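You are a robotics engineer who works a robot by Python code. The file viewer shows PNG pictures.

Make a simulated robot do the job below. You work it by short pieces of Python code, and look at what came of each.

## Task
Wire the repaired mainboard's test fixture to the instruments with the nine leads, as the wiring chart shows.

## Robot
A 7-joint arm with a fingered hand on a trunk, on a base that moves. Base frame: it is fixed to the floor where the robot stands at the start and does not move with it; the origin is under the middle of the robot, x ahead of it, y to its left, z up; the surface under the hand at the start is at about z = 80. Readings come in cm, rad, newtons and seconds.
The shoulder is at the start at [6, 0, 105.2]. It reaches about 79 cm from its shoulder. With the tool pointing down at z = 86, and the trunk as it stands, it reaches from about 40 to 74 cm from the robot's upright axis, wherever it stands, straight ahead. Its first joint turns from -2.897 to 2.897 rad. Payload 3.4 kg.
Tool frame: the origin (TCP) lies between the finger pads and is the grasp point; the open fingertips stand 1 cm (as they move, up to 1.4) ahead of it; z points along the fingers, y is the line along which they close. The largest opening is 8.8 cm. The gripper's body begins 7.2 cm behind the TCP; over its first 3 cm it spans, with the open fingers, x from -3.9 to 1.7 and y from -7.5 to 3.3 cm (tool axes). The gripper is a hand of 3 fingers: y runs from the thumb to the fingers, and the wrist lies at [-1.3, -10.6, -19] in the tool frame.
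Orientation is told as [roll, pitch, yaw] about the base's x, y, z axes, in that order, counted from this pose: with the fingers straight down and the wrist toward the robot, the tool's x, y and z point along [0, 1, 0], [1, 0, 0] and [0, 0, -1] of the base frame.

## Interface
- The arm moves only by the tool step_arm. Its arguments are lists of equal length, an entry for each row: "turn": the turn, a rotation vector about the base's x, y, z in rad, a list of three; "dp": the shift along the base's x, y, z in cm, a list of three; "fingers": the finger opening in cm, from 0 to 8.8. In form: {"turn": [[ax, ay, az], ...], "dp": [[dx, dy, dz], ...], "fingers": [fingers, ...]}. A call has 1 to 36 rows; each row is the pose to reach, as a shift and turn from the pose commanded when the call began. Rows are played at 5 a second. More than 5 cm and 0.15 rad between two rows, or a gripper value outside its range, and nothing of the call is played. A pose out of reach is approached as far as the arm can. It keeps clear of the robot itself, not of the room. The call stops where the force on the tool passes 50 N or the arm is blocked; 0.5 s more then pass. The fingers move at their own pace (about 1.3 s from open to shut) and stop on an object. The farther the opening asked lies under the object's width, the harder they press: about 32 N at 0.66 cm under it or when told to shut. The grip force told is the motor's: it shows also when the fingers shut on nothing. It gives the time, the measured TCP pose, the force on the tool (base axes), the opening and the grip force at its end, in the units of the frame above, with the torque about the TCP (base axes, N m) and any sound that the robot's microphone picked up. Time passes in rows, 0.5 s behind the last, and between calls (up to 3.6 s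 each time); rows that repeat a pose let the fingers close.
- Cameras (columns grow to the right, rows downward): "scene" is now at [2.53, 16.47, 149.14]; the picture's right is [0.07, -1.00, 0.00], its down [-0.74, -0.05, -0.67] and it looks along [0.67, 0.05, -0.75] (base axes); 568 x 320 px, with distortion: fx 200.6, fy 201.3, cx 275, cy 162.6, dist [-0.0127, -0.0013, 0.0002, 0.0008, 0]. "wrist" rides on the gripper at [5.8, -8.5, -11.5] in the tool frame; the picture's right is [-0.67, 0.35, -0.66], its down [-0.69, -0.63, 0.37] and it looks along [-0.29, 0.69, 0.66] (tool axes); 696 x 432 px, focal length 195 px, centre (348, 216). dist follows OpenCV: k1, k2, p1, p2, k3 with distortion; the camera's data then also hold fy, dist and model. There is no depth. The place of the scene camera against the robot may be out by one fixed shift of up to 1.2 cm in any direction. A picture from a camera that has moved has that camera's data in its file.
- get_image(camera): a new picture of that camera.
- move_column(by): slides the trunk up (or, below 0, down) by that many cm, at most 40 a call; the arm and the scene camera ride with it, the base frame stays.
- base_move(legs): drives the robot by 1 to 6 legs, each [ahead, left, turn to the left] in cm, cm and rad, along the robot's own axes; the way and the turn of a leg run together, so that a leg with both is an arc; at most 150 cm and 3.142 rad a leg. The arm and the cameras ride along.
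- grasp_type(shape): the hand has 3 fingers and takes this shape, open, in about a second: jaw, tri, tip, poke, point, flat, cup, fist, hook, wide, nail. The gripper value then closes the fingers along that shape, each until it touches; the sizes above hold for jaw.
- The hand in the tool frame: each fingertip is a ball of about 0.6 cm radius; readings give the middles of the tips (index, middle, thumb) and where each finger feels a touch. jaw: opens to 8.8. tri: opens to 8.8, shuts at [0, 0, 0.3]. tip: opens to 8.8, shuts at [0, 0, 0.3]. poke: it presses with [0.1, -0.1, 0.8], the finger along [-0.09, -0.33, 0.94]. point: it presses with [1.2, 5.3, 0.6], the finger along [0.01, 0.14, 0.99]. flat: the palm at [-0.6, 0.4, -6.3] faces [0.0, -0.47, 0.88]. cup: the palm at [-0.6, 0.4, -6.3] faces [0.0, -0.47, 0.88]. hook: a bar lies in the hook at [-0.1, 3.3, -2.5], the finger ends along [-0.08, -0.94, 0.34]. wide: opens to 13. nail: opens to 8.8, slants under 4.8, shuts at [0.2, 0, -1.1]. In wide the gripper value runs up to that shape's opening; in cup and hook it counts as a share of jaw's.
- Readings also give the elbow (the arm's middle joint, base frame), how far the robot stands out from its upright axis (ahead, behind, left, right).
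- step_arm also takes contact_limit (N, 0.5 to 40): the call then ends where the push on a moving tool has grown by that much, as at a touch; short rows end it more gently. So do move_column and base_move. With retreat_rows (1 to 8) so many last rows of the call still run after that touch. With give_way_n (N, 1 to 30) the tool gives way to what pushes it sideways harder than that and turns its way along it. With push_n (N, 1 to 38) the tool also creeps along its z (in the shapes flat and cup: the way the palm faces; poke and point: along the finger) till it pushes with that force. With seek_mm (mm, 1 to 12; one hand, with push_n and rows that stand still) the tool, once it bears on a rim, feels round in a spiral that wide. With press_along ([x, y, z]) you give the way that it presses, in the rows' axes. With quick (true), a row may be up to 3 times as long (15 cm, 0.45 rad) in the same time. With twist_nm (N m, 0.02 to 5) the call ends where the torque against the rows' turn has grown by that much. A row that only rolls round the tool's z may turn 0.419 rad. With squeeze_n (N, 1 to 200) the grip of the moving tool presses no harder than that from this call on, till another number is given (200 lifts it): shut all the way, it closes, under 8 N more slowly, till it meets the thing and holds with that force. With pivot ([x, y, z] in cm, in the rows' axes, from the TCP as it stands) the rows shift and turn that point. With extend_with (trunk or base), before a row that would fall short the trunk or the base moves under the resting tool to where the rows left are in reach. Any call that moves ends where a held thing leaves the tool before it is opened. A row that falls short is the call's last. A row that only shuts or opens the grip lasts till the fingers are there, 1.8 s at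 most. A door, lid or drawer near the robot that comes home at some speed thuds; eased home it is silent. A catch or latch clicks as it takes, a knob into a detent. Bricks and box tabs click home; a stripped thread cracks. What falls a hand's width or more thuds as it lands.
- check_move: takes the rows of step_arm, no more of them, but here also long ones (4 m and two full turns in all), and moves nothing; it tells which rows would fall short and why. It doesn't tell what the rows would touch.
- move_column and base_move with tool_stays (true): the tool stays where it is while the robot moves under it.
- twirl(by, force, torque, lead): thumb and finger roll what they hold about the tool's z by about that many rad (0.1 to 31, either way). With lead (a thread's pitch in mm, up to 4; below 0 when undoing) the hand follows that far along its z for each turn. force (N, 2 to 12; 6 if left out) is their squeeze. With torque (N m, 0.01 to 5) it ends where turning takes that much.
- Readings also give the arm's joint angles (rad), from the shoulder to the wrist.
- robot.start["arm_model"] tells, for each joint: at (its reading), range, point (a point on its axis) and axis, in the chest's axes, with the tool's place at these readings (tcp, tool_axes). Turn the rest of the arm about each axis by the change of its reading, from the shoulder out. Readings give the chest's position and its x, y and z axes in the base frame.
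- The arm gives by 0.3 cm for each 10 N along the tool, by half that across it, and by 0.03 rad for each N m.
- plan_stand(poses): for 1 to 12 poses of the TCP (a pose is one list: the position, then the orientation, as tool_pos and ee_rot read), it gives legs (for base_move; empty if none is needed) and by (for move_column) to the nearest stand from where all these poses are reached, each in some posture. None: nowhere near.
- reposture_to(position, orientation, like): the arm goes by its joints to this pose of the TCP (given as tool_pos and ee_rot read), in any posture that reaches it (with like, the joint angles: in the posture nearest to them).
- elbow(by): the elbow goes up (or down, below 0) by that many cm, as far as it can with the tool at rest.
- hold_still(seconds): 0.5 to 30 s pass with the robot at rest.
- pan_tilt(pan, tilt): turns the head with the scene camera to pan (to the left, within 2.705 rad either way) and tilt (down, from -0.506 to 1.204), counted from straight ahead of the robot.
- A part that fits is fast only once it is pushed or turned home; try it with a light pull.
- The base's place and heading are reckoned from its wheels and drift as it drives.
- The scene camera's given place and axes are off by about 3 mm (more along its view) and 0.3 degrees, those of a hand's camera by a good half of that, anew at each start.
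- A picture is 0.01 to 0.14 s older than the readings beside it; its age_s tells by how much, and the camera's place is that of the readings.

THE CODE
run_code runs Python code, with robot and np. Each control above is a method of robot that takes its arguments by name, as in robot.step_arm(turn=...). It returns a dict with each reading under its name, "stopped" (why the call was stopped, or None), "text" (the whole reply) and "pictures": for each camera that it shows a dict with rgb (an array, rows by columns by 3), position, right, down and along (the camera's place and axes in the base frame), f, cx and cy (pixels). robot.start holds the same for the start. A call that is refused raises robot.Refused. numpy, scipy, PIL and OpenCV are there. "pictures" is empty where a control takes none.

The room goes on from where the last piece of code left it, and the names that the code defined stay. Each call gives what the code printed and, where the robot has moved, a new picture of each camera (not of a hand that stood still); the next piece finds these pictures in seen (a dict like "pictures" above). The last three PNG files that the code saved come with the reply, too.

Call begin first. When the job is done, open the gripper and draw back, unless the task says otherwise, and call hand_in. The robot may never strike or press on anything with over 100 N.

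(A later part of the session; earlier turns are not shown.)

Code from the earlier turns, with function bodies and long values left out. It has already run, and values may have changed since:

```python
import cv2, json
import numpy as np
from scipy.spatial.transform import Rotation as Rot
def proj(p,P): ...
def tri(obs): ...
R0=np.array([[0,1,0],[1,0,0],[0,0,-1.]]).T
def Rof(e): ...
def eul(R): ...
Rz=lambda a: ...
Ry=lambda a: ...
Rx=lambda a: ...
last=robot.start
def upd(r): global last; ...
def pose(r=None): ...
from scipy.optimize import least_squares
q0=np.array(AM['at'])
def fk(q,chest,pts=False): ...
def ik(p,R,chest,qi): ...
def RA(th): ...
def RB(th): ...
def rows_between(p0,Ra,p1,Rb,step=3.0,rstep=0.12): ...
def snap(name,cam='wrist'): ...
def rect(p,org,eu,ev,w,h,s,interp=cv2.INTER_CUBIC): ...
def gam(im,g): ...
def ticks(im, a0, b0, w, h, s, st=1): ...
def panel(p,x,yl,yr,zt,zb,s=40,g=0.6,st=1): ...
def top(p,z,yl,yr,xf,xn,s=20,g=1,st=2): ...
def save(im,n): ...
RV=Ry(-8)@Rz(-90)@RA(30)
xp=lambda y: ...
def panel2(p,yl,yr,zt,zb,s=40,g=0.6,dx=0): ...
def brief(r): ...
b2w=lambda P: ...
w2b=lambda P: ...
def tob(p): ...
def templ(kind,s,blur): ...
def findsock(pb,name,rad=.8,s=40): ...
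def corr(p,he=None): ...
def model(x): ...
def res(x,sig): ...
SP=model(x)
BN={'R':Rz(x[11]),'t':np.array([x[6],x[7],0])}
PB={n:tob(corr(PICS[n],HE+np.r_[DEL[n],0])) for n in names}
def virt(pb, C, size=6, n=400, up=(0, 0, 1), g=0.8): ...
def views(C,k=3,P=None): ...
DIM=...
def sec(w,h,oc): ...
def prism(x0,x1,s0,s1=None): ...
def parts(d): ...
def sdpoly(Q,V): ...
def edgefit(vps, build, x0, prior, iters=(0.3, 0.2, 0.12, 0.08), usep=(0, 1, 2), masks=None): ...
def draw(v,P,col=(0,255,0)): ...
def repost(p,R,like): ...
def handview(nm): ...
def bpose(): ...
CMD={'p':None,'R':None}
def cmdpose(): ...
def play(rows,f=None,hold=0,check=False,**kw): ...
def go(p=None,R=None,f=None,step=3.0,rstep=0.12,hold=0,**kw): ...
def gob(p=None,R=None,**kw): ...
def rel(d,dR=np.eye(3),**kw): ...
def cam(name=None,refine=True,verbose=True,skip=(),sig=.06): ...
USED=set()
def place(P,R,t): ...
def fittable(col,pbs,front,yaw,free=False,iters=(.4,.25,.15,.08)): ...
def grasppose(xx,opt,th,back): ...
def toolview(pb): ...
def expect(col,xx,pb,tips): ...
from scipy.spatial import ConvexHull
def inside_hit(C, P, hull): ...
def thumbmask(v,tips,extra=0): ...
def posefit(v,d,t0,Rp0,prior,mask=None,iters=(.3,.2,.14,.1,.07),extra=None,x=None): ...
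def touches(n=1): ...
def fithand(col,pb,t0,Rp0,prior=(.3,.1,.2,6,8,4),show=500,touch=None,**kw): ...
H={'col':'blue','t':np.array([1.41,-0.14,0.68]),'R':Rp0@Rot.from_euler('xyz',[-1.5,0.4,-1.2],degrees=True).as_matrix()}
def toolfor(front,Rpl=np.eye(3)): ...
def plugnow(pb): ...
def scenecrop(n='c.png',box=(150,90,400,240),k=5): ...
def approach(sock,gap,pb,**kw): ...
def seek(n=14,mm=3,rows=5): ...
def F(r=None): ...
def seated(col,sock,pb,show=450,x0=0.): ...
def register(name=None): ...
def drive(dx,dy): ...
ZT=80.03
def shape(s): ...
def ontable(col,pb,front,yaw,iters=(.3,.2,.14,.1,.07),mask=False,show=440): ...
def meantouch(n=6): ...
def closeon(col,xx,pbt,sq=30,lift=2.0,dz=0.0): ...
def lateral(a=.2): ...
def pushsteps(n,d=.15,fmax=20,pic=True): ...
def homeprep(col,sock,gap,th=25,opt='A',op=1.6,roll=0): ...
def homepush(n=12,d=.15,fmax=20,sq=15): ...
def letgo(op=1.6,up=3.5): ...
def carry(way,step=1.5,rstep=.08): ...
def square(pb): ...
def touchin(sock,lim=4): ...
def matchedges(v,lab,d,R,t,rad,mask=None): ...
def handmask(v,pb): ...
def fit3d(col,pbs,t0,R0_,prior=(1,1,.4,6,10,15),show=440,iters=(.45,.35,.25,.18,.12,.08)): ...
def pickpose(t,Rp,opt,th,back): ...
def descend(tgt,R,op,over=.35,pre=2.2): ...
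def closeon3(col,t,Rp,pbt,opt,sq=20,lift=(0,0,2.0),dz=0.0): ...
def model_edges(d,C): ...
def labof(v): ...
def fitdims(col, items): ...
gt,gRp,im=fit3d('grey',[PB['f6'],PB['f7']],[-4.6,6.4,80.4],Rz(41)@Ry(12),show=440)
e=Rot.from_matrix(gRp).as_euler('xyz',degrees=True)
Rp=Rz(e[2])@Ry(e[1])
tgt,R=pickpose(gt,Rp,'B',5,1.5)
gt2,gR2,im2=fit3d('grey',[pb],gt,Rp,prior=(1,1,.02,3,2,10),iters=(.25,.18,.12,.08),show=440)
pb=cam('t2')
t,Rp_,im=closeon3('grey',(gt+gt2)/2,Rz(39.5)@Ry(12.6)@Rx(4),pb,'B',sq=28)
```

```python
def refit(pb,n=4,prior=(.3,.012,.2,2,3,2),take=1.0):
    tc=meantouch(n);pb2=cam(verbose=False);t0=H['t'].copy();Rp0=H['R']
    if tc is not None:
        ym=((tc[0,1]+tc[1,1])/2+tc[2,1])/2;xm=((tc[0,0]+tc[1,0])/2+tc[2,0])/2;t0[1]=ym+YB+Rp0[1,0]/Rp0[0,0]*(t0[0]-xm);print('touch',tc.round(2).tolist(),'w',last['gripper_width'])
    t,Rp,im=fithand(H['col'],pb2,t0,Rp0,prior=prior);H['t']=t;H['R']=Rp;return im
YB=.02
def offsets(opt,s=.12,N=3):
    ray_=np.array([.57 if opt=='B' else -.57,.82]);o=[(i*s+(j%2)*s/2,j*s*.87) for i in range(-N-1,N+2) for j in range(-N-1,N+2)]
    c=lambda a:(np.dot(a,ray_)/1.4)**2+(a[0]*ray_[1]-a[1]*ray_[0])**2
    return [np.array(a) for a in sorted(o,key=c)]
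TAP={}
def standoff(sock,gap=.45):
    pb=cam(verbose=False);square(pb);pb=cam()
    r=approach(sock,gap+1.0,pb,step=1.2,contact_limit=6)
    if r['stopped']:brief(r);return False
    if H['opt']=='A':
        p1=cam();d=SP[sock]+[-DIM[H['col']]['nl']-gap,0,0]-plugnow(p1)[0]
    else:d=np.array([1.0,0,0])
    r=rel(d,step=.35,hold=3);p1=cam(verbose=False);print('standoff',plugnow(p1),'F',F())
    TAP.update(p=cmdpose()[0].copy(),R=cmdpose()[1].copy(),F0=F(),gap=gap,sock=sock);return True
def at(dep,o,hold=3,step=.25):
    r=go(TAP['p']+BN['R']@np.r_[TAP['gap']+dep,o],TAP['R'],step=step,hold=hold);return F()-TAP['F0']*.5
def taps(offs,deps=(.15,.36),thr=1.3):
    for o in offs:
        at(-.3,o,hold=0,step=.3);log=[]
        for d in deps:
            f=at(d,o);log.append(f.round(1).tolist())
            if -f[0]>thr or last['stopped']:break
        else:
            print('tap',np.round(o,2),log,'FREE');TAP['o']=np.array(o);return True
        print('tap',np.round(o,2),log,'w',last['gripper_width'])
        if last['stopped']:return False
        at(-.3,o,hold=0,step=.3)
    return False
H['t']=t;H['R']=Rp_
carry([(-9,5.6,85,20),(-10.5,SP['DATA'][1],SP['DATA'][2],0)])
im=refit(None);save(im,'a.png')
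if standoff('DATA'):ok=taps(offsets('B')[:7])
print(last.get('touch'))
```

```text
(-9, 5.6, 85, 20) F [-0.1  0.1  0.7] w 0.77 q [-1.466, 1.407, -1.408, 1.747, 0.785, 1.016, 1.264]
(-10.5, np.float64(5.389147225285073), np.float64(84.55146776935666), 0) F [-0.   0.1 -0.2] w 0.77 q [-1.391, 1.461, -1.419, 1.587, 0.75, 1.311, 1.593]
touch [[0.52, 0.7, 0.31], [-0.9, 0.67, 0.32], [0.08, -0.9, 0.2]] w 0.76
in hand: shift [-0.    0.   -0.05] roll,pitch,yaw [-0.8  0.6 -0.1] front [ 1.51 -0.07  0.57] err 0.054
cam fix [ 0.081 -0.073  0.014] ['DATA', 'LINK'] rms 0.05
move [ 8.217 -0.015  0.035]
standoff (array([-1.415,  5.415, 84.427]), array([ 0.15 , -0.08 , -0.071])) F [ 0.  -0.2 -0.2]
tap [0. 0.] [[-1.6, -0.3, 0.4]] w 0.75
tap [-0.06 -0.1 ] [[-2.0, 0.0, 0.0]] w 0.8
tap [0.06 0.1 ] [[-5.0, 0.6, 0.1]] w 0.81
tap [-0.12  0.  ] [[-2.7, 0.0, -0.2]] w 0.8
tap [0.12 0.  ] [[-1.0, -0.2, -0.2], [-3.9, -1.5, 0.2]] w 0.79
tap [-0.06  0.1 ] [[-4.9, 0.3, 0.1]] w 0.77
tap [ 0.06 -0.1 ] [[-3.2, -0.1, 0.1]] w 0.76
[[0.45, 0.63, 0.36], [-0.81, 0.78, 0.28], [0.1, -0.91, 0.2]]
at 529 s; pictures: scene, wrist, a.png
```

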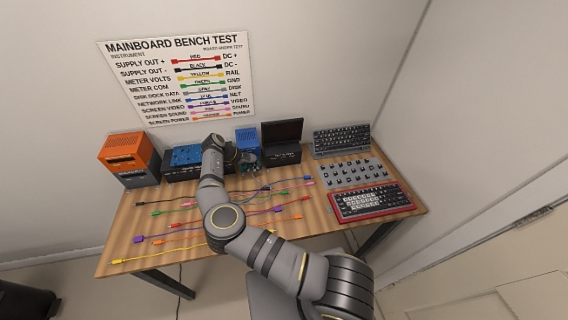

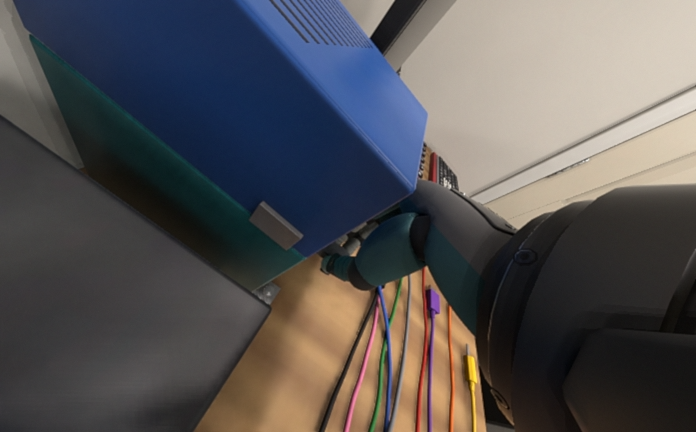

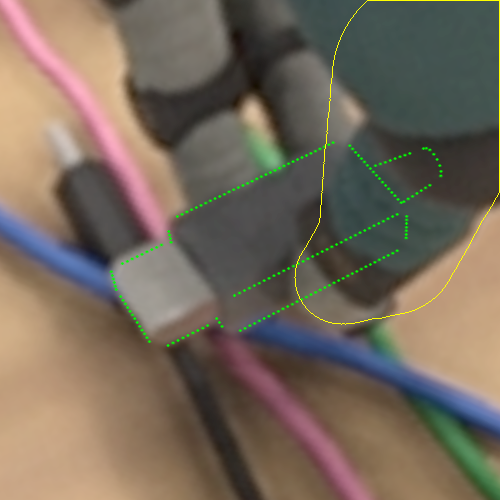

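```python
o=np.array([.05,-.03]);at(-.3,o,hold=0)
for d in(0,.15,.3,.45,.6):
    f=at(d,o,hold=4);print(d,f,last['ft_torque'],last['gripper_width'],last.get('touch'))
    if -f[0]>4.5:break
for e in([.15,0],[-.15,0],[0,.15],[0,-.15],[0,0]):
    f=at(d,o+e,hold=4);print(e,f,last['ft_torque'],last['gripper_width'])
```

```text
0 [-0.9  0.3 -0.1] [0.01, 0.01, 0.01] 0.76 [[0.52, 0.68, 0.23], [-0.83, 0.69, 0.36], [-0.02, -0.92, 0.17]]
0.15 [-3.8 -0.1  0.1] [-0.02, 0.01, -0.02] 0.76 [[0.57, 0.69, 0.31], [-0.78, 0.72, 0.32], [0.11, -0.9, 0.17]]
0.3 [-8.3 -1.1  0.1] [0.0, 0.05, -0.02] 0.76 [[0.58, 0.75, 0.23], [-0.88, 0.82, 0.33], [-0.07, -0.87, 0.26]]
[0.15, 0] [-11.2  -3.2   0.3] [0.0, 0.03, -0.04] 0.77
[-0.15, 0] [-9.5 -0.5  0. ] [0.02, 0.03, 0.07] 0.77
[0, 0.15] [-8.6 -1.2 -0.7] [0.03, 0.03, 0.08] 0.77
[0, -0.15] [-9.3  0.6  0.8] [-0.03, 0.01, 0.07] 0.71
[0, 0] [-9.7 -0.2  0.6] [-0.01, 0.04, 0.03] 0.71
at 540 s; pictures: scene, wrist
```

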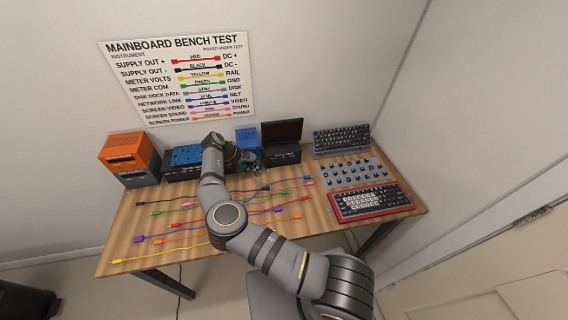

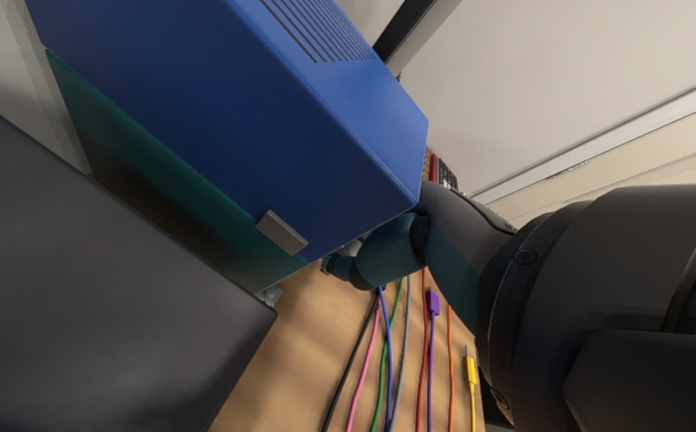

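```python
PX=lambda:(BN['R']@[1,0,0]).tolist()
def where():
    pb=cam(verbose=False);tp,tR=bpose();f=plugnow(pb)[0]*.75+.25*(tp+tR@H['t']);return f
def slide(path,n=3,step=.06):
    # path: lateral points (dy,dz) relative to the present pose
    p0,Ra=cmdpose();pts=[np.zeros(2)]+[np.array(a,float) for a in path];rows=[]
    for a,b in zip(pts,pts[1:]):
        k=max(1,int(np.ceil(np.linalg.norm(b-a)/step)));rows+=[(p0+BN['R']@np.r_[0,a+(b-a)*i/k],Ra) for i in range(1,k+1)]
    return play(rows[:36],push_n=n,press_along=PX())
at(0.08,o,hold=2);x0=where();print(x0,F())
cur=np.zeros(2)
for i,y in enumerate([0,-.1,.1,-.2,.2,-.3,.3]):
    r=slide([np.array(a)-cur for a in([y,0],[y,.27],[y,-.27],[y,0])]);cur=np.array([y,0]);w=where()
    print(y,w.round(2),F(),r['gripper_width'],r.get('touch'),r.get('heard',''))
    if w[0]-x0[0]>.22 or r['stopped']:break
```

```text
[-0.926  5.562 84.434] [-4.5  0.8  0.3]
0 [-0.75  5.52 84.49] [-2.7 -1.1 -0.5] 0.72 [[0.51, 0.7, 0.36], [-0.96, 0.62, 0.24], [0.01, -0.88, 0.11]] 
-0.1 [-0.64  5.33 84.42] [-2.4 -2.2 -1.1] 0.72 [[0.5, 0.68, 0.32], [-1.15, 0.71, 0.26], [-0.18, -0.97, 0.18]]
at 549 s; pictures: scene, wrist
```

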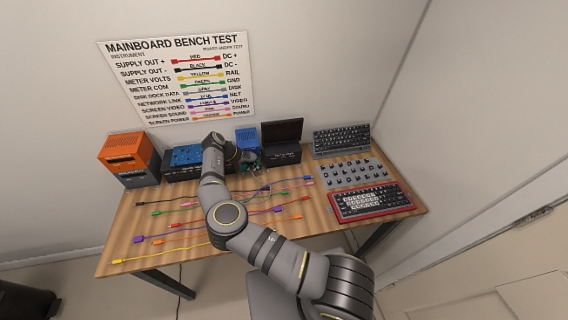

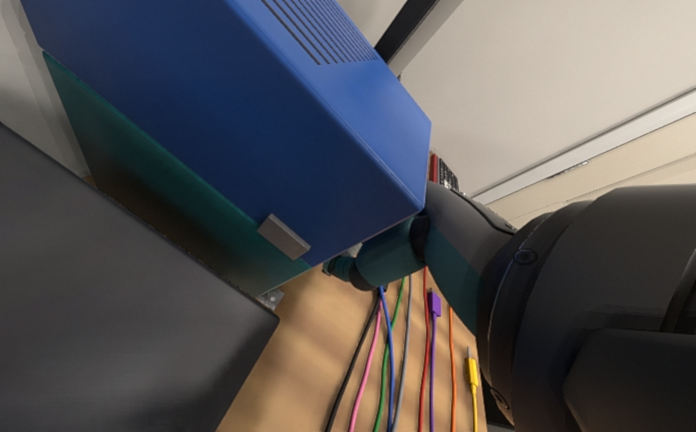

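```python
def follow(n,d=.1,fmax=7,k=.06):
    for i in range(n):
        f=F();dx=d if -f[0]<fmax else 0
        r=rel([dx,np.clip(k*f[1],-.12,.12),np.clip(k*f[2],-.12,.12)],hold=3);w=where()
        print(i,w.round(2),F(),r['ft_torque'],r['gripper_width'],r.get('touch'),r.get('heard',''))
        if 'heard' in r:return True
        if r['stopped']:break
    return False
rel([0,0,0],hold=3);follow(6,.1,6)
```

```text
0 [-0.61  5.26 84.5 ] [-3.9 -0.9 -0.8] [-0.01, 0.05, 0.0] 0.73 [[0.49, 0.66, 0.34], [-1.13, 0.81, 0.36], [-0.12, -0.89, 0.29]] 
1 [-0.58  5.23 84.45] [-5.4 -1.2 -0.8] [-0.02, -0.02, 0.02] 0.74 [[0.45, 0.74, 0.3], [-1.08, 0.85, 0.27], [-0.11, -0.89, 0.19]] 
2 [-0.44  5.16 84.32] [-6.2 -0.8 -0.9] [0.0, 0.05, 0.0] 0.76 [[0.48, 0.63, 0.29], [-1.13, 0.8, 0.29], [-0.03, -0.96, 0.19]] 
3 [-0.4   5.14 84.2 ] [-6.6 -0.8  0.2] [0.02, 0.01, 0.0] 0.79 [[0.45, 0.64, 0.31], [-1.14, 0.81, 0.35], [-0.03, -0.86, 0.21]] 
4 [-0.42  5.12 84.19] [-5.8  0.7  0.2] [-0.02, 0.02, 0.05] 0.79 [[0.5, 0.64, 0.33], [-1.05, 0.76, 0.29], [-0.12, -0.92, 0.17]] 
5 [-0.38  5.12 84.17] [-7.5  0.1  0.4] [0.0, 0.01, 0.02] 0.79 [[0.52, 0.56, 0.23], [-1.1, 0.79, 0.28], [-0.1, -0.89, 0.26]]
at 556 s; pictures: scene, wrist
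```

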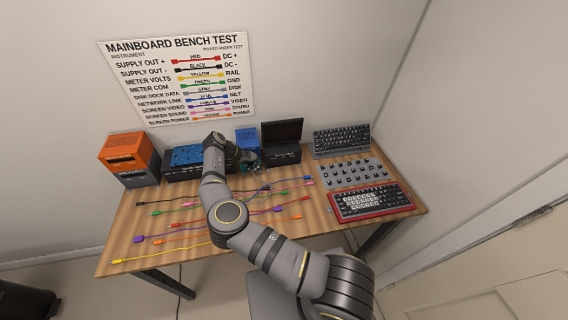

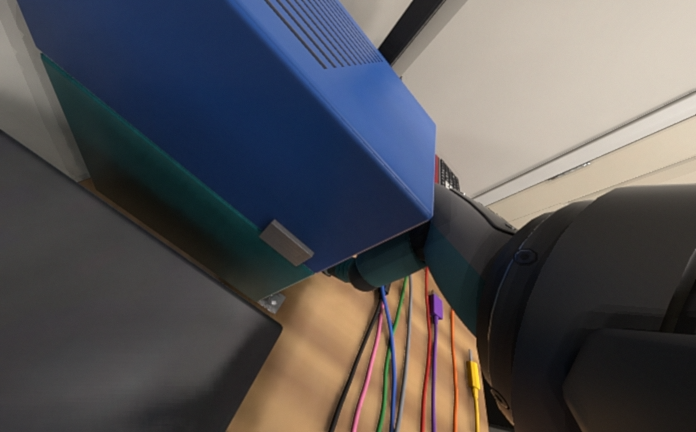

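```python
r=rel([-.35,0,0],step=.2,hold=3);print(F(),where())
for d in([0,.25,0],[0,-.5,0],[0,.25,.3],[0,0,-.55],[0,0,.25]):
    r=rel(d,step=.2,hold=4);print(d,F(),r['ft_torque'],r.get('touch'))
pb=cam(verbose=False);save(virt(pb,pb['tp'],7,700,up=(1,0,0),g=.5)[0],'a.png')
```

```text
[-0.   2.3 -0.5] [-0.477  5.113 84.338]
[0, 0.25, 0] [-0.6  0.3 -0.5] [0.02, 0.03, 0.01] [[0.5, 0.59, 0.31], [-1.01, 0.72, 0.34], [0.11, -0.98, 0.23]]
[0, -0.5, 0] [0.5 4.6 0.1] [-0.01, 0.04, 0.09] [[0.51, 0.5, 0.31], [-1.16, 0.67, 0.34], [0.02, -1.0, 0.18]]
[0, 0.25, 0.3] [-0.9  1.8 -2.3] [-0.01, 0.01, 0.07] [[0.55, 0.57, 0.25], [-1.08, 0.67, 0.32], [0.01, -0.98, 0.24]]
[0, 0, -0.55] [-2.5  0.8  1.5] [0.0, 0.01, 0.04] [[0.55, 0.6, 0.27], [-1.01, 0.72, 0.36], [-0.04, -1.03, 0.21]]
[0, 0, 0.25] [-2.4  1.   0.1] [0.04, 0.01, 0.06] [[0.38, 0.59, 0.33], [-0.83, 0.75, 0.32], [0.0, -0.96, 0.19]]
at 564 s; pictures: scene, wrist, a.png
```

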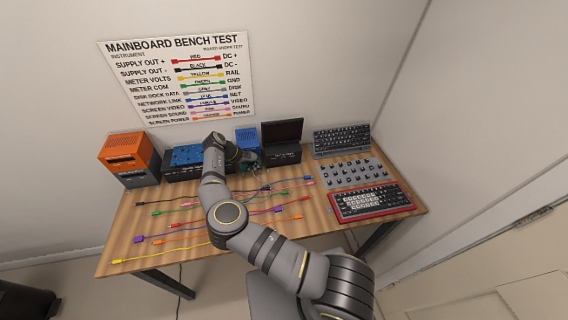

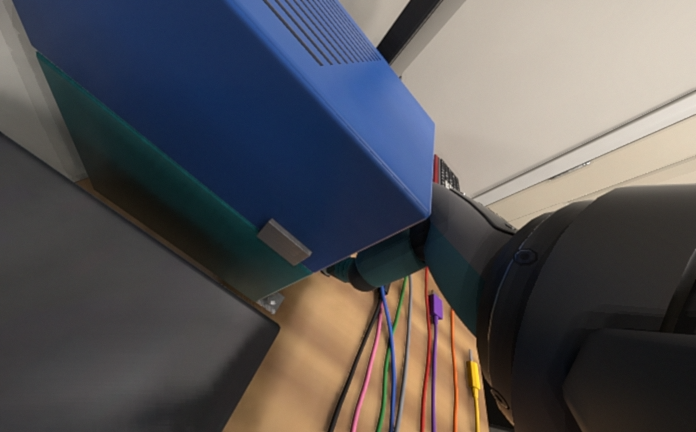

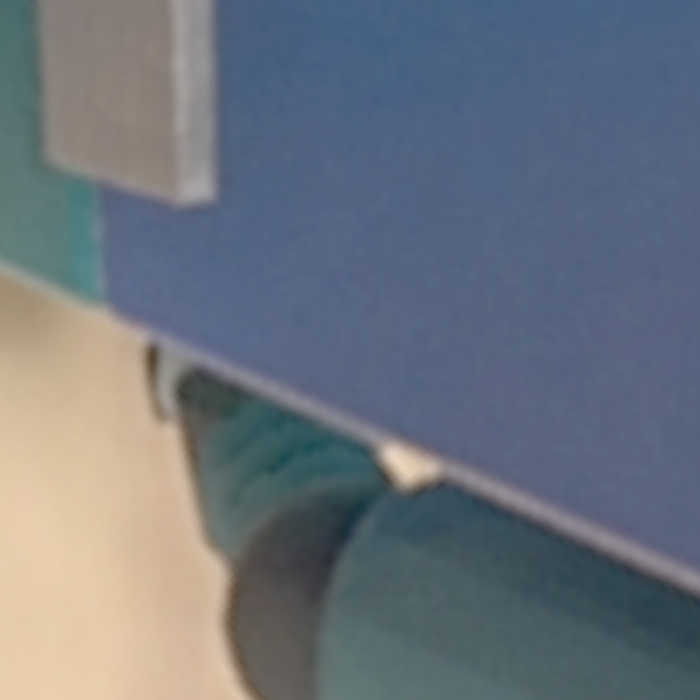

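```python
r=rel([0,.22,.05],hold=3);print(F())
pb=pushsteps(7,.15,14)
```

```text
[-3.6 -0.  -0.8]
0 front [-0.49  5.21 84.27] F [-4.5  0.9 -0.9] T [-0.05, 0.01, 0.03] w 0.76 touch [[0.42, 0.69, 0.31], [-0.76, 0.63, 0.31], [0.01, -0.93, 0.16]] {}
1 front [-0.65  5.36 84.3 ] F [-6.6 -0.  -0.3] T [0.0, 0.02, 0.01] w 0.76 touch [[0.3, 0.67, 0.32], [-0.82, 0.67, 0.29], [0.01, -0.88, 0.21]] {}
2 front [-0.41  5.32 84.51] F [-8.9 -1.1 -0.7] T [0.01, 0.05, 0.06] w 0.76 touch [[0.3, 0.73, 0.41], [-0.81, 0.7, 0.29], [-0.12, -0.97, 0.2]] {}
3 front [-0.16  5.29 84.29] F [-10.4  -0.6  -0.1] T [0.0, 0.05, 0.01] w 0.76 touch [[0.32, 0.69, 0.26], [-0.78, 0.69, 0.31], [-0.11, -0.91, 0.22]] {}
4 front [-0.04  5.38 84.39] F [-9.6  0.5 -0. ] T [0.01, 0.04, 0.06] w 0.76 touch [[0.28, 0.69, 0.3], [-1.02, 0.76, 0.29], [0.01, -0.9, 0.19]] {'heard': 'snap'}
at 568 s; pictures: scene, wrist
```

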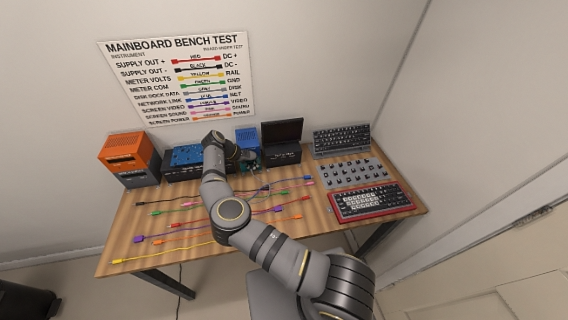

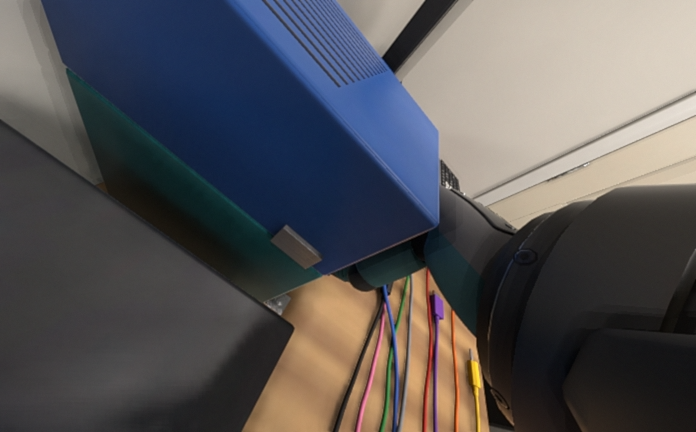

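```python
r=rel([.12,0,0],hold=2);print(F());r=rel([-.55,0,0],step=.2,hold=2);print(F())
r=go(f=2.1,hold=5);print(F());brief(rel([-1.5,0,3],step=1,contact_limit=8));rel([-4,0,2],step=2);USED.add('DATA')
brief(gob([-7,-1,89],RV,hold=1));pb=cam('e4');i0=seated('grey','DATA',pb)
brief(gob([-8,-20,87.5],Rz(-90)@RA(3),hold=1));pb=cam('br2')
xb,i1=ontable('blue',pb,np.array([-8.6,-18.6]),-96,show=450);save(np.hstack([i0,i1]),'a.png');save(top(pb,80.6,0,-24,2,-20,42,st=1),'b.png');scenecrop(box=(110,100,360,250))
```

```text
[-8.8  0.8  0.1]
[0.4 3.  0.4]
[0.3 0.2 0.2]
t574.1 p[69.52, 4.61, 87.68] e[0.074, -0.041, -1.615] F[-0.8, -0.2, 0.0] T[0.0, 0.03, 0.03] w2.07 g0.0 q[-1.031, 1.442, -1.414, 1.11, 0.693, 1.431, 1.646] 
t578.7 p[65.2, -1.38, 89.02] e[-0.526, -0.139, -0.051] F[-0.6, -0.4, -0.3] T[0.02, 0.01, -0.03] w2.11 g0.0 q[-1.426, 0.976, -1.236, 2.056, 0.34, 0.18, 0.208] 
cam fix [-0.012 -0.025  0.015] ['POWER', 'LINK', 'sPOWER'] rms 0.07
grey DATA gap 0.13 off [0.   0.04] turn [-0.6 -4.3  3.6] err 0.043
t580.8 p[63.16, -20.26, 87.54] e[-0.05, -0.004, -0.055] F[0.3, 0.2, 0.2] T[0.0, 0.01, -0.02] w2.11 g0.0 q[0.908, 0.454, 0.56, 2.042, -0.223, 0.091, -0.227] 
cam fix [-0.009 -0.027  0.061] ['sSOUND', 'sPOWER', 'sVIDEO'] rms 0.05
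blue on table [ -8.6  -18.88  80.03 -95.63] err 0.023
at 581 s; pictures: scene, wrist, a.png, b.png, c.png
```

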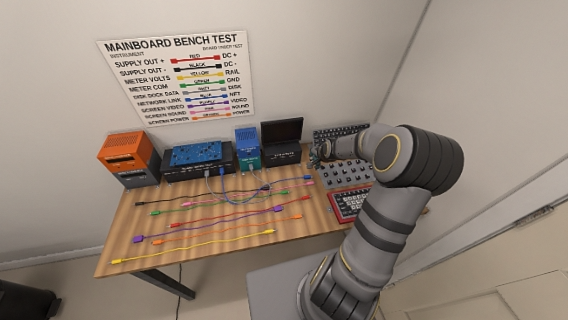

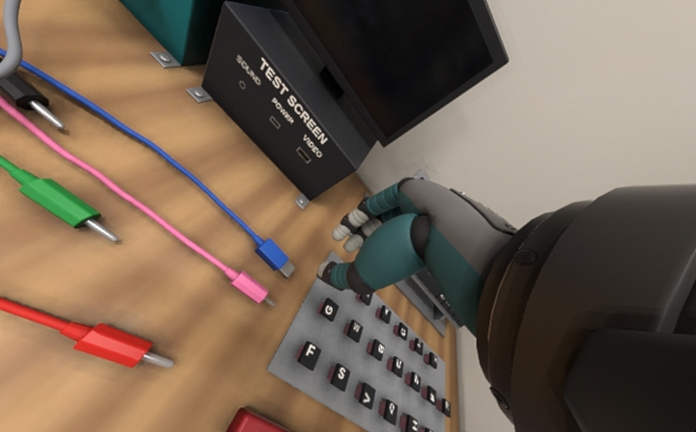

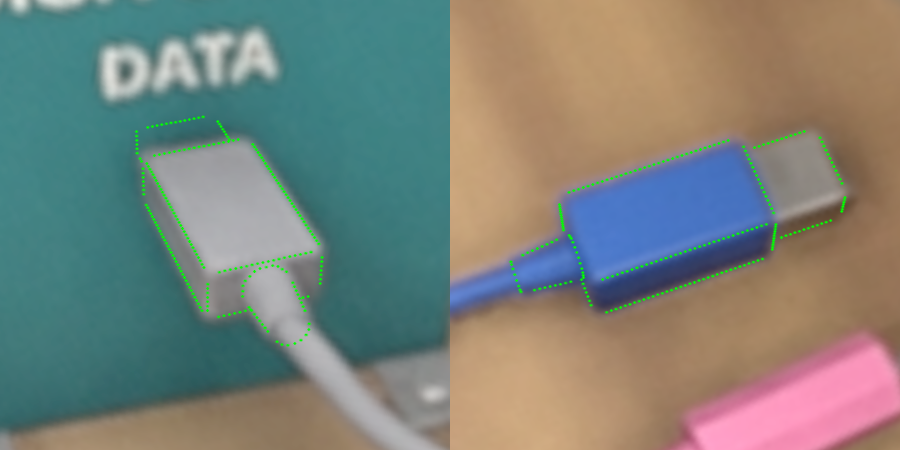

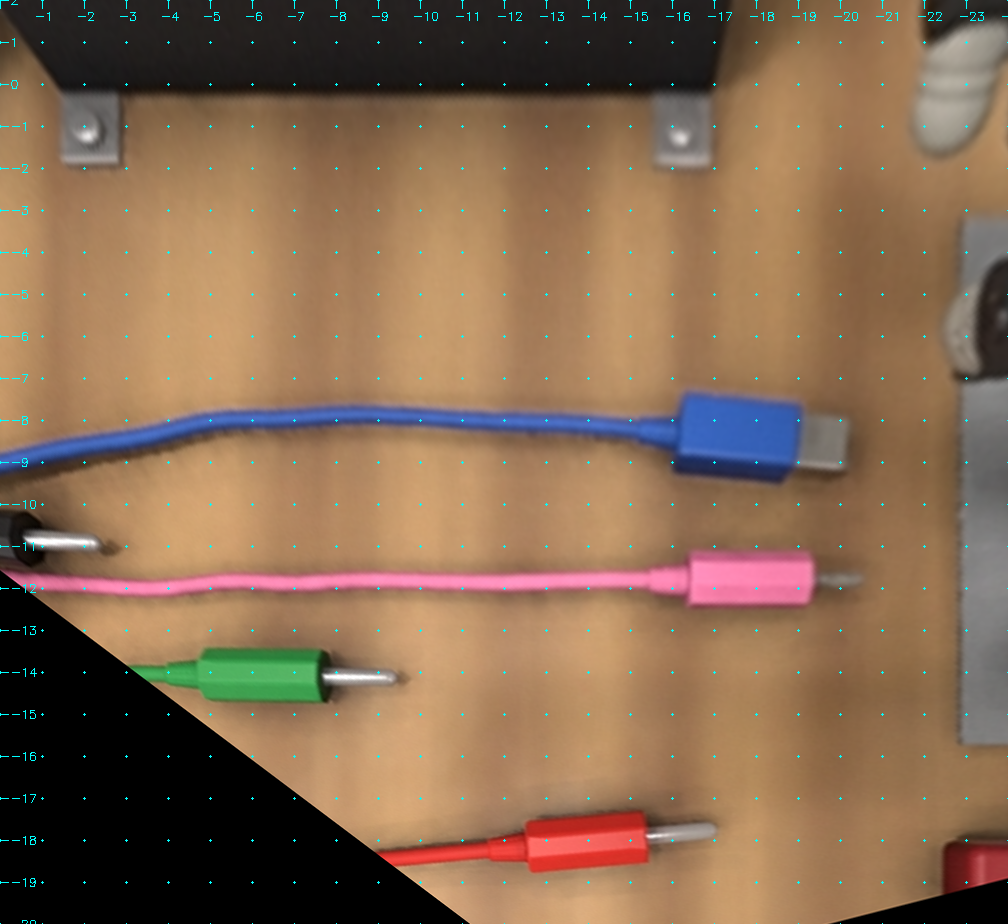

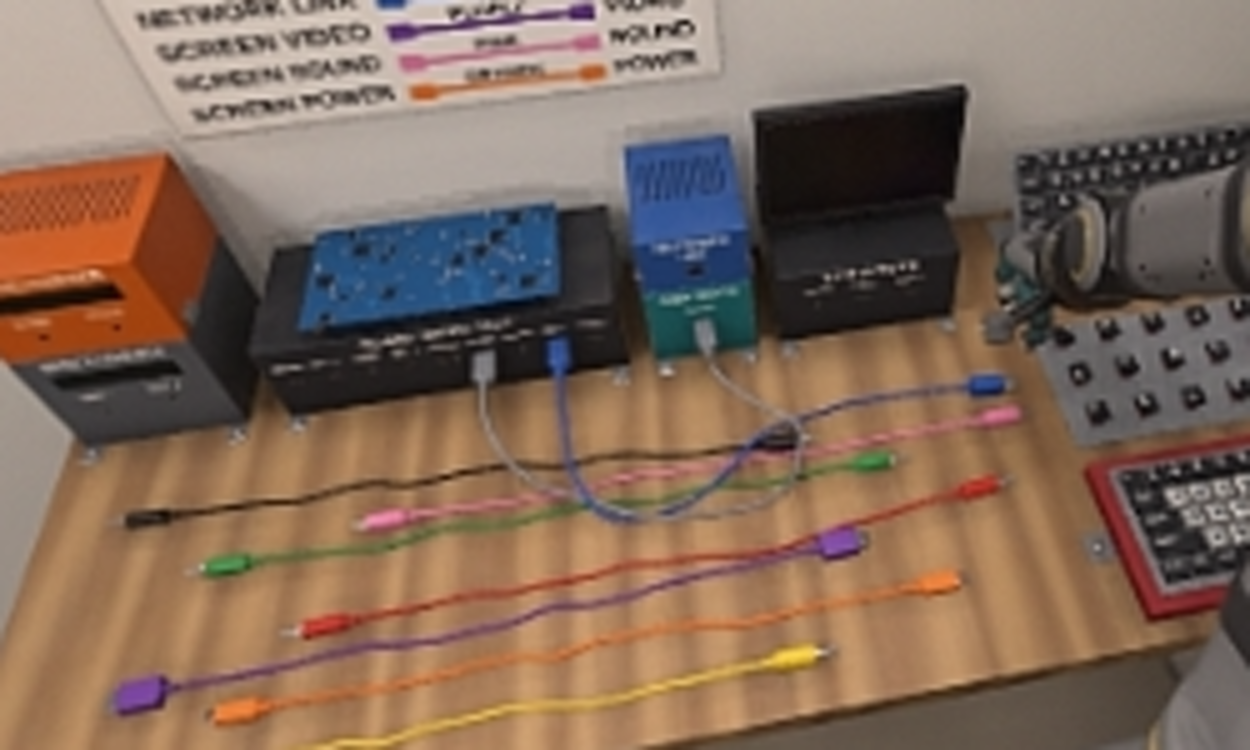

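```python
def pick(col,xx,opt,th=3,back=None,op=None,sq=28,lean=0):
    back=back or (1.55 if opt=='B' else 1.85);op=op or DIM[col]['w']+.8
    Rp=Rz(xx[3]);tgt,R=pickpose(np.r_[xx[:2],ZT+.8],Rp@Rx(lean),opt,th,back)
    pb=descend(tgt,R,op,over=.3)
    x2,im0=ontable(col,pb,xx,xx[3],iters=(.2,.14,.1,.07),mask=True,show=500)
    return pb,x2,im0
brief(gob([-5,3,90],RA(15),hold=1));pb=cam('e5')
_,_,im=fit3d('grey',[PB['e4'],PB['e5']],SP['DATA'],np.eye(3),prior=(.5,.05,.05,2,5,5),iters=(.2,.15,.1,.07));save(im,'b.png')
brief(gob([-9,-15,89],Rz(-70)@RA(3)))
pb,x2,im0=pick('blue',xb,'A',op=2.2);save(im0,'a.png')
```

```text
t584.5 p[67.54, 2.51, 89.98] e[-0.261, -0.001, 1.517] F[0.4, 0.3, 0.2] T[0.0, 0.02, 0.02] w2.11 g0.1 q[0.918, 1.121, 1.307, 1.66, -0.599, 0.764, -1.286] 
cam fix [-0.014 -0.021 -0.015] ['sSOUND'] rms 0.01
grey front [-0.17  5.4  84.62] rpy [-0.4 -3.9  3.4] err 0.038
t587.4 p[62.44, -15.42, 88.98] e[-0.051, -0.002, 0.294] F[-0.4, -0.2, 0.3] T[0.03, -0.01, 0.02] w2.11 g0.1 q[1.265, 0.571, 1.009, 2.065, -0.328, 0.225, -0.487] 
t588.9 p[63.06, -17.43, 85.79] e[-0.051, -0.004, -0.15] F[-0.2, -0.6, -0.6] T[0.01, -0.01, 0.0] w2.11 g0.0 q[0.468, 0.408, 0.18, 2.108, -0.169, -0.017, -0.035] 
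cam fix [ 0.167  0.023 -0.007] ['sSOUND', 'sPOWER', 'sVIDEO'] rms 0.05
STOPPED: stopped in row 12: the force on the tool changed by as much as was asked; the commanded pose now lies on the row's line, as far along as the tool got []
t594.7 p[63.15, -17.32, 80.93] e[-0.051, -0.002, -0.152] F[1.0, -0.5, 0.8] T[-0.05, -0.03, 0.03] w2.19 g0.2 q[0.391, 0.55, 0.098, 2.093, -0.15, -0.147, -0.045] STOP: stopped in row 12: the force on the tool changed by as much as was asked; the commanded pose now lies on the row's line, as far along as the tool got
    touch : [[0.81, 1.59, 0.98], None, None]
    stopped in row 12 : the force on the tool changed by as much as was asked; the commanded pose now lies on the row's line, as far along as the tool got
cam fix [ 0.153 -0.021  0.119] ['sSOUND', 'sPOWER', 'sVIDEO'] rms 0.04
tool [ -8.341 -17.066  81.051] aim [ -8.418 -17.025  81.13 ]
blue on table [ -8.6  -18.9   80.03 -95.07] err 0.025
at 595 s; pictures: scene, wrist, b.png, a.png
```

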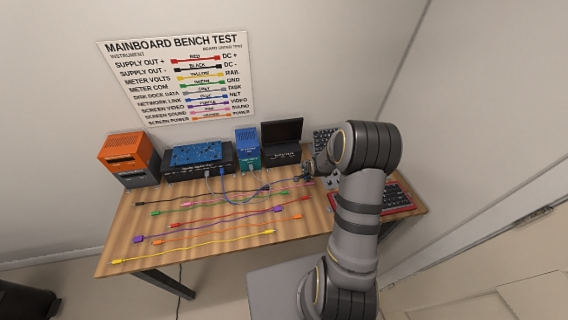

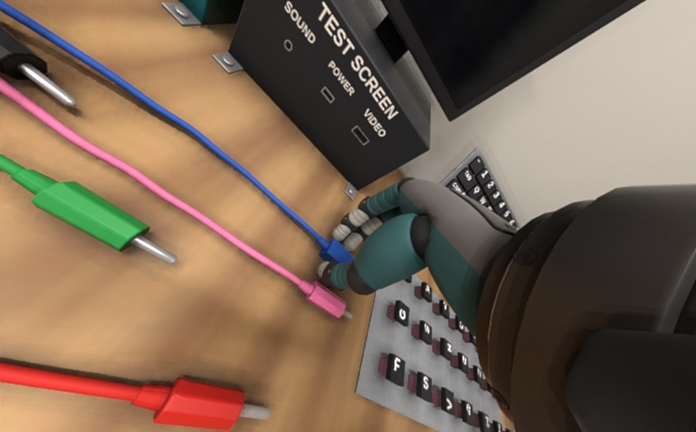

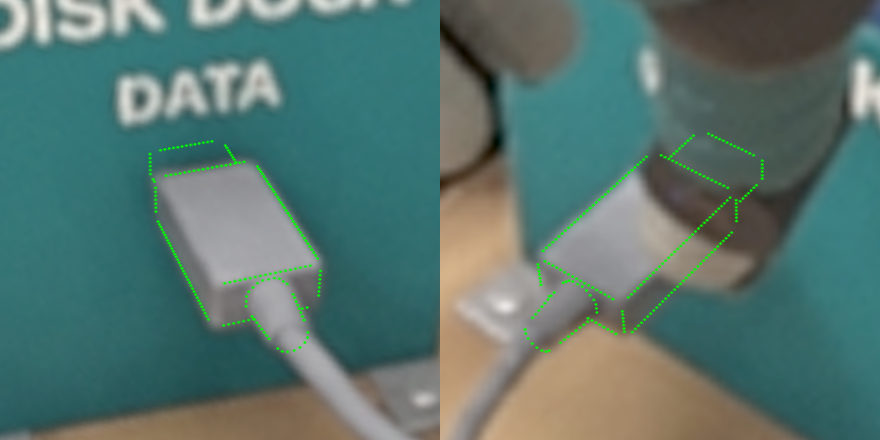

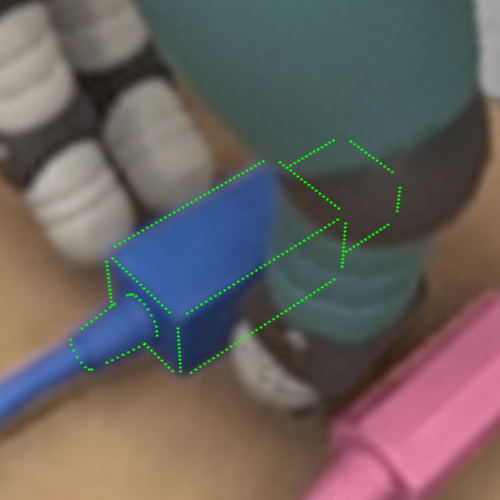

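```python
rel([0,0,4],step=1);brief(gob([-9,-8,91],Rz(-40)@RA(15)))
pb=homeprep('grey','DATA',.15);sn=homepush(10,.15,15);letgo()
brief(gob([-7,-1,89],RV,hold=1));pb=cam('e6');i0=seated('grey','DATA',pb);save(i0,'a.png')
```

```text
t599.1 p[62.9, -8.29, 91.16] e[-0.259, -0.005, 0.815] F[-0.5, -1.0, 0.0] T[-0.01, -0.03, -0.01] w2.21 g0.2 q[1.339, 0.688, 1.292, 2.108, -0.613, 0.307, -0.682] 
t601.6 p[67.56, 4.81, 90.05] e[-0.435, -0.007, 1.514] F[0.7, 0.3, -0.1] T[0.02, 0.0, 0.01] w2.21 g0.1 q[0.956, 1.1, 1.332, 1.829, -0.773, 0.531, -1.183] 
cam fix [0.016 0.07  0.124] ['LINK'] rms 0.02
t608.8 p[69.12, 4.82, 84.7] e[-0.435, -0.007, 1.514] F[0.4, -0.1, -0.2] T[0.0, -0.02, -0.02] w1.36 g0.0 q[0.873, 1.204, 1.213, 1.754, -0.822, 0.463, -1.236] 
cam fix [ 0.008 -0.005  0.028] ['LINK'] rms 0.01
tips at [-3.584  5.486 84.51 ] want [-3.51   5.389 84.551]
pinched 0.0 [[0.07, 0.34, 0.43], None, [-0.08, -0.28, 0.38]] [-1.3 -0.5  0.1]
0 F [-5.3 -0.6 -0.2] ; 1 F [-8.2 -1.   0.2] ; 2 F [-9.1 -0.5 -0.4] ; 3 F [-10.9  -1.3   0.3] ; 4 F [-13.6  -2.5   0.3] ; 5 F [-15.7  -1.7   0.1] ; 
relaxed [-0.5 -0.2  0.5]
t620.3 p[68.18, 4.85, 88.2] e[-0.434, -0.007, 1.513] F[0.6, 0.7, 0.2] T[0.0, -0.05, 0.03] w1.67 g0.0 q[0.93, 1.136, 1.292, 1.805, -0.796, 0.51, -1.199] 
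t624.8 p[65.28, -1.24, 89.03] e[-0.526, -0.14, -0.057] F[-0.1, 0.0, -0.2] T[-0.04, 0.01, 0.0] w1.67 g0.1 q[-0.934, 0.522, -0.6, 2.051, 1.785, -0.492, -1.569] 
cam fix [0.032 0.    0.124] ['POWER', 'LINK', 'sSOUND'] rms 0.07
grey DATA gap -0.02 off [0.02 0.02] turn [-0.  -3.9  0.8] err 0.049
at 625 s; pictures: scene, wrist, a.png
```

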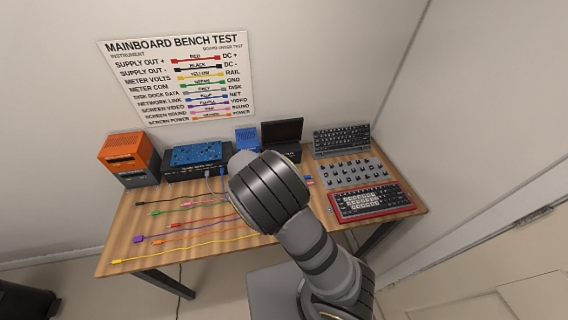

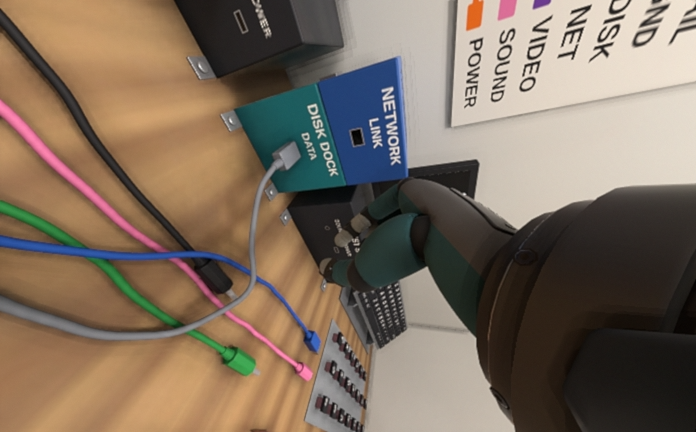

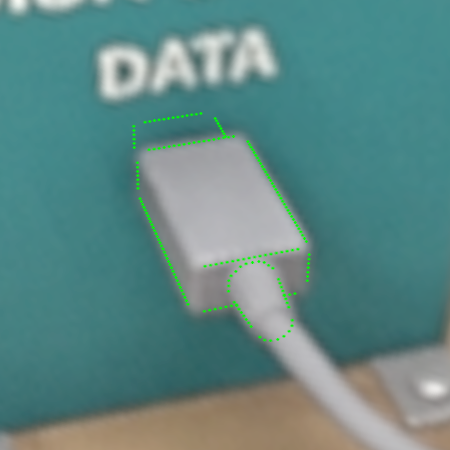

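```python
brief(gob([-10,-12,93],R0));shape('jaw');go(f=2.2,hold=3)
repost(b2w([-10,-16,94]),BN['R']@R0,q0);CMD['p']=None
pb,x2,im0=pick('blue',x2,'A',op=2.2)
def closeflat(col,xx,pb,opt,**kw): return closeon3(col,np.r_[xx[:2],ZT+DIM[col]['h']/2],Rz(xx[3]),pb,opt,**kw)
t,Rp_,im=closeflat('blue',x2,pb,'A',sq=28);save(np.hstack([im0,im]),'a.png')
```

```text
t628.0 p[61.83, -12.09, 92.96] e[0.0, 0.002, -0.062] F[0.3, -1.1, 0.5] T[0.01, -0.01, 0.03] w1.67 g0.1 q[1.454, 0.541, 1.393, 2.175, 1.922, -0.421, -2.321] 
t633.4 p[61.54, -16.25, 94.06] e[-0.003, -0.004, -0.06] F[0.6, -0.6, 0.1] T[0.02, -0.02, 0.0] w2.14 g0.0 q[0.278, 0.145, -0.063, 2.131, 0.66, 0.298, -0.867] 
t635.2 p[62.92, -17.18, 85.84] e[-0.049, 0.003, -0.15] F[0.0, 0.2, 0.8] T[-0.02, 0.01, -0.03] w2.14 g0.0 q[0.515, 0.408, 0.232, 2.112, 0.855, -0.016, -1.07] 
cam fix [ 0.003 -0.084 -0.027] ['sSOUND', 'sPOWER', 'sVIDEO'] rms 0.09
STOPPED: stopped in row 12: the force on the tool changed by as much as was asked; the commanded pose now lies on the row's line, as far along as the tool got []
t640.9 p[62.93, -17.48, 81.01] e[-0.049, 0.003, -0.148] F[0.3, -0.8, 0.8] T[0.0, -0.03, -0.01] w2.14 g0.0 q[0.78, 0.618, 0.51, 2.093, 0.747, -0.202, -1.108] STOP: stopped in row 12: the force on the tool changed by as much as was asked; the commanded pose now lies on the row's line, as far along as the tool got
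    touch : [[0.8, 1.76, 1.07], None, [0.26, -2.02, 0.97]]
    stopped in row 12 : the force on the tool changed by as much as was asked; the commanded pose now lies on the row's line, as far along as the tool got
cam fix [ 0.119 -0.065 -0.058] ['sSOUND', 'sPOWER', 'sVIDEO'] rms 0.06
tool [ -8.487 -17.208  81.035] aim [ -8.433 -17.045  81.13 ]
blue on table [ -8.61 -18.9   80.03 -95.38] err 0.029
t642.7 p[62.93, -17.48, 81.01] e[-0.049, 0.003, -0.15] F[-0.4, -1.0, 0.7] T[0.03, 0.02, 0.01] w0.85 g28.4 q[0.782, 0.618, 0.51, 2.093, 0.745, -0.202, -1.108] 
    mean force : [-0.02, 0.14, 1.38]
    touch : [[0.43, 0.85, 0.33], [-0.92, 0.81, 0.26], [-0.04, -0.67, 0.14]]
t644.2 p[63.02, -17.44, 82.88] e[-0.049, 0.003, -0.148] F[0.0, -0.2, 0.0] T[-0.02, -0.01, 0.0] w0.84 g28.0 q[0.716, 0.532, 0.442, 2.101, 0.815, -0.134, -1.122] 
    touch : [[0.45, 0.82, 0.25], [-0.94, 0.84, 0.3], [0.04, -0.75, 0.2]]
touch [[ 0.49   0.825  0.293]
 [-0.878  0.835  0.273]
 [ 0.007 -0.702  0.203]] w 0.8
expected front [-1.67  0.09  0.49]
in hand: shift [ 0.13 -0.   -0.06] roll,pitch,yaw [ 0.9 -1.5 -1.8] front [-1.8   0.09  0.56] err 0.031
at 646 s; pictures: scene, wrist, a.png
```

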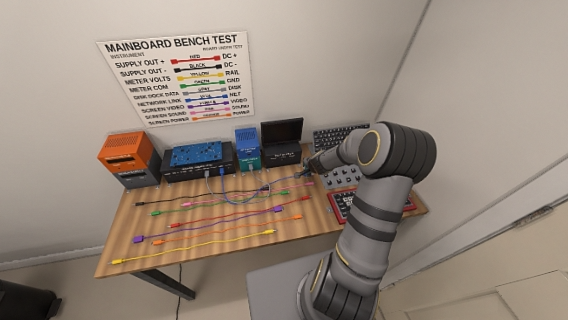

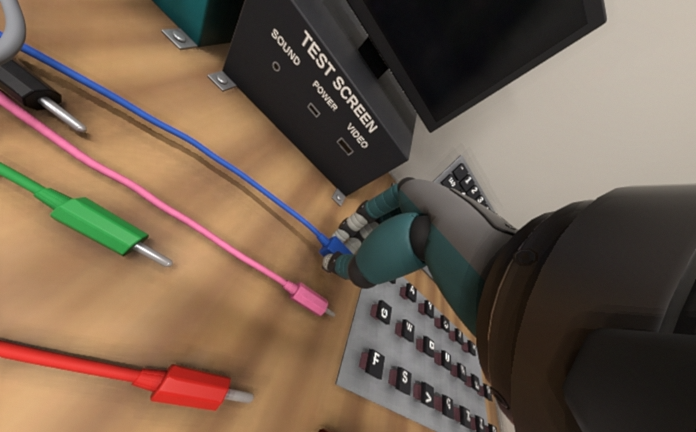

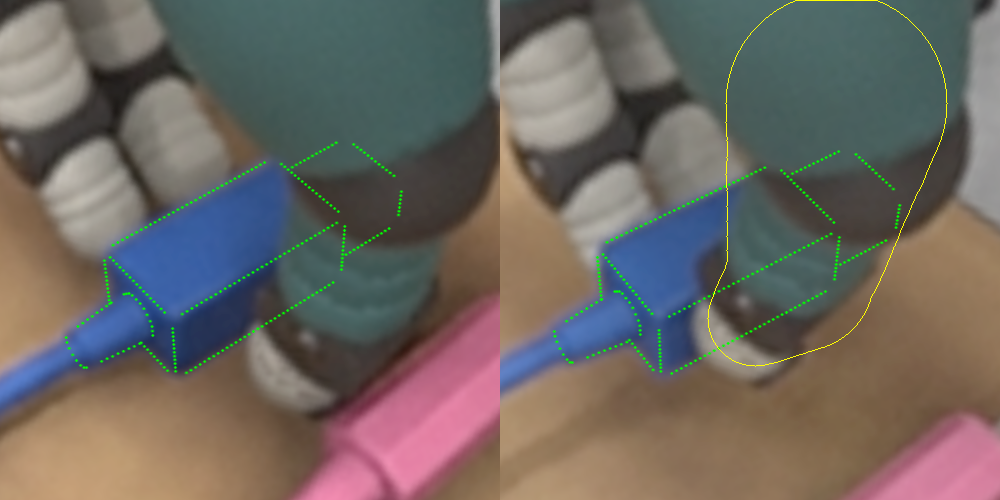

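```python
print('display top right',tri([(PB['gr1'],522,73),(PB['br1'],545,130),(PB['br2'],509,59)]),'bottom left',tri([(PB['v6'],383,112),(PB['br1'],322,72)]))
YB=-.04;H['t']=np.array([-1.77,0.04,0.51]);H['R']=Rp_
carry([(-11,-16,85.5,-70),(-14,-7,88,-30),(-12,2,90.5,-5),(-6,SP['LINK'][1],SP['LINK'][2],0)])
im=refit(None);save(im,'a.png');scenecrop(box=(110,100,360,250))
```

```text
display top right (array([  4.535, -17.585, 101.563]), [0.14299194307375668, 0.042045080337867274, 0.12361928927981962]) bottom left (array([ 5.227, -0.585, 90.118]), [0.13590241340595413, 0.1359024134059538])
(-11, -16, 85.5, -70) F [-0.7 -0.7 -0.3] w 0.8 q [1.114, 0.496, 0.784, 2.154, 0.532, 0.178, -1.328]
(-14, -7, 88, -30) F [-0.6 -0.5  0. ] w 0.79 q [1.159, 0.492, 0.965, 2.133, 0.384, 0.569, -1.642]
(-12, 2, 90.5, -5) F [-0.8 -0.   0. ] w 0.81 q [0.857, 0.599, 0.956, 1.899, 0.204, 0.799, -1.63]
(-6, np.float64(5.389147225285073), np.float64(90.76346224506736), 0) F [-0.5 -0.2  0.2] w 0.8 q [0.576, 0.801, 0.838, 1.522, 0.075, 0.951, -1.543]
touch [[0.52, 0.69, 0.32], [-0.83, 0.62, 0.2], [0.15, -0.8, 0.25]] w 0.81
in hand: shift [-0.13 -0.    0.02] roll,pitch,yaw [ 0.6  0.1 -3.3] front [-1.64 -0.17  0.49] err 0.049
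at 656 s; pictures: scene, wrist, a.png, c.png
```

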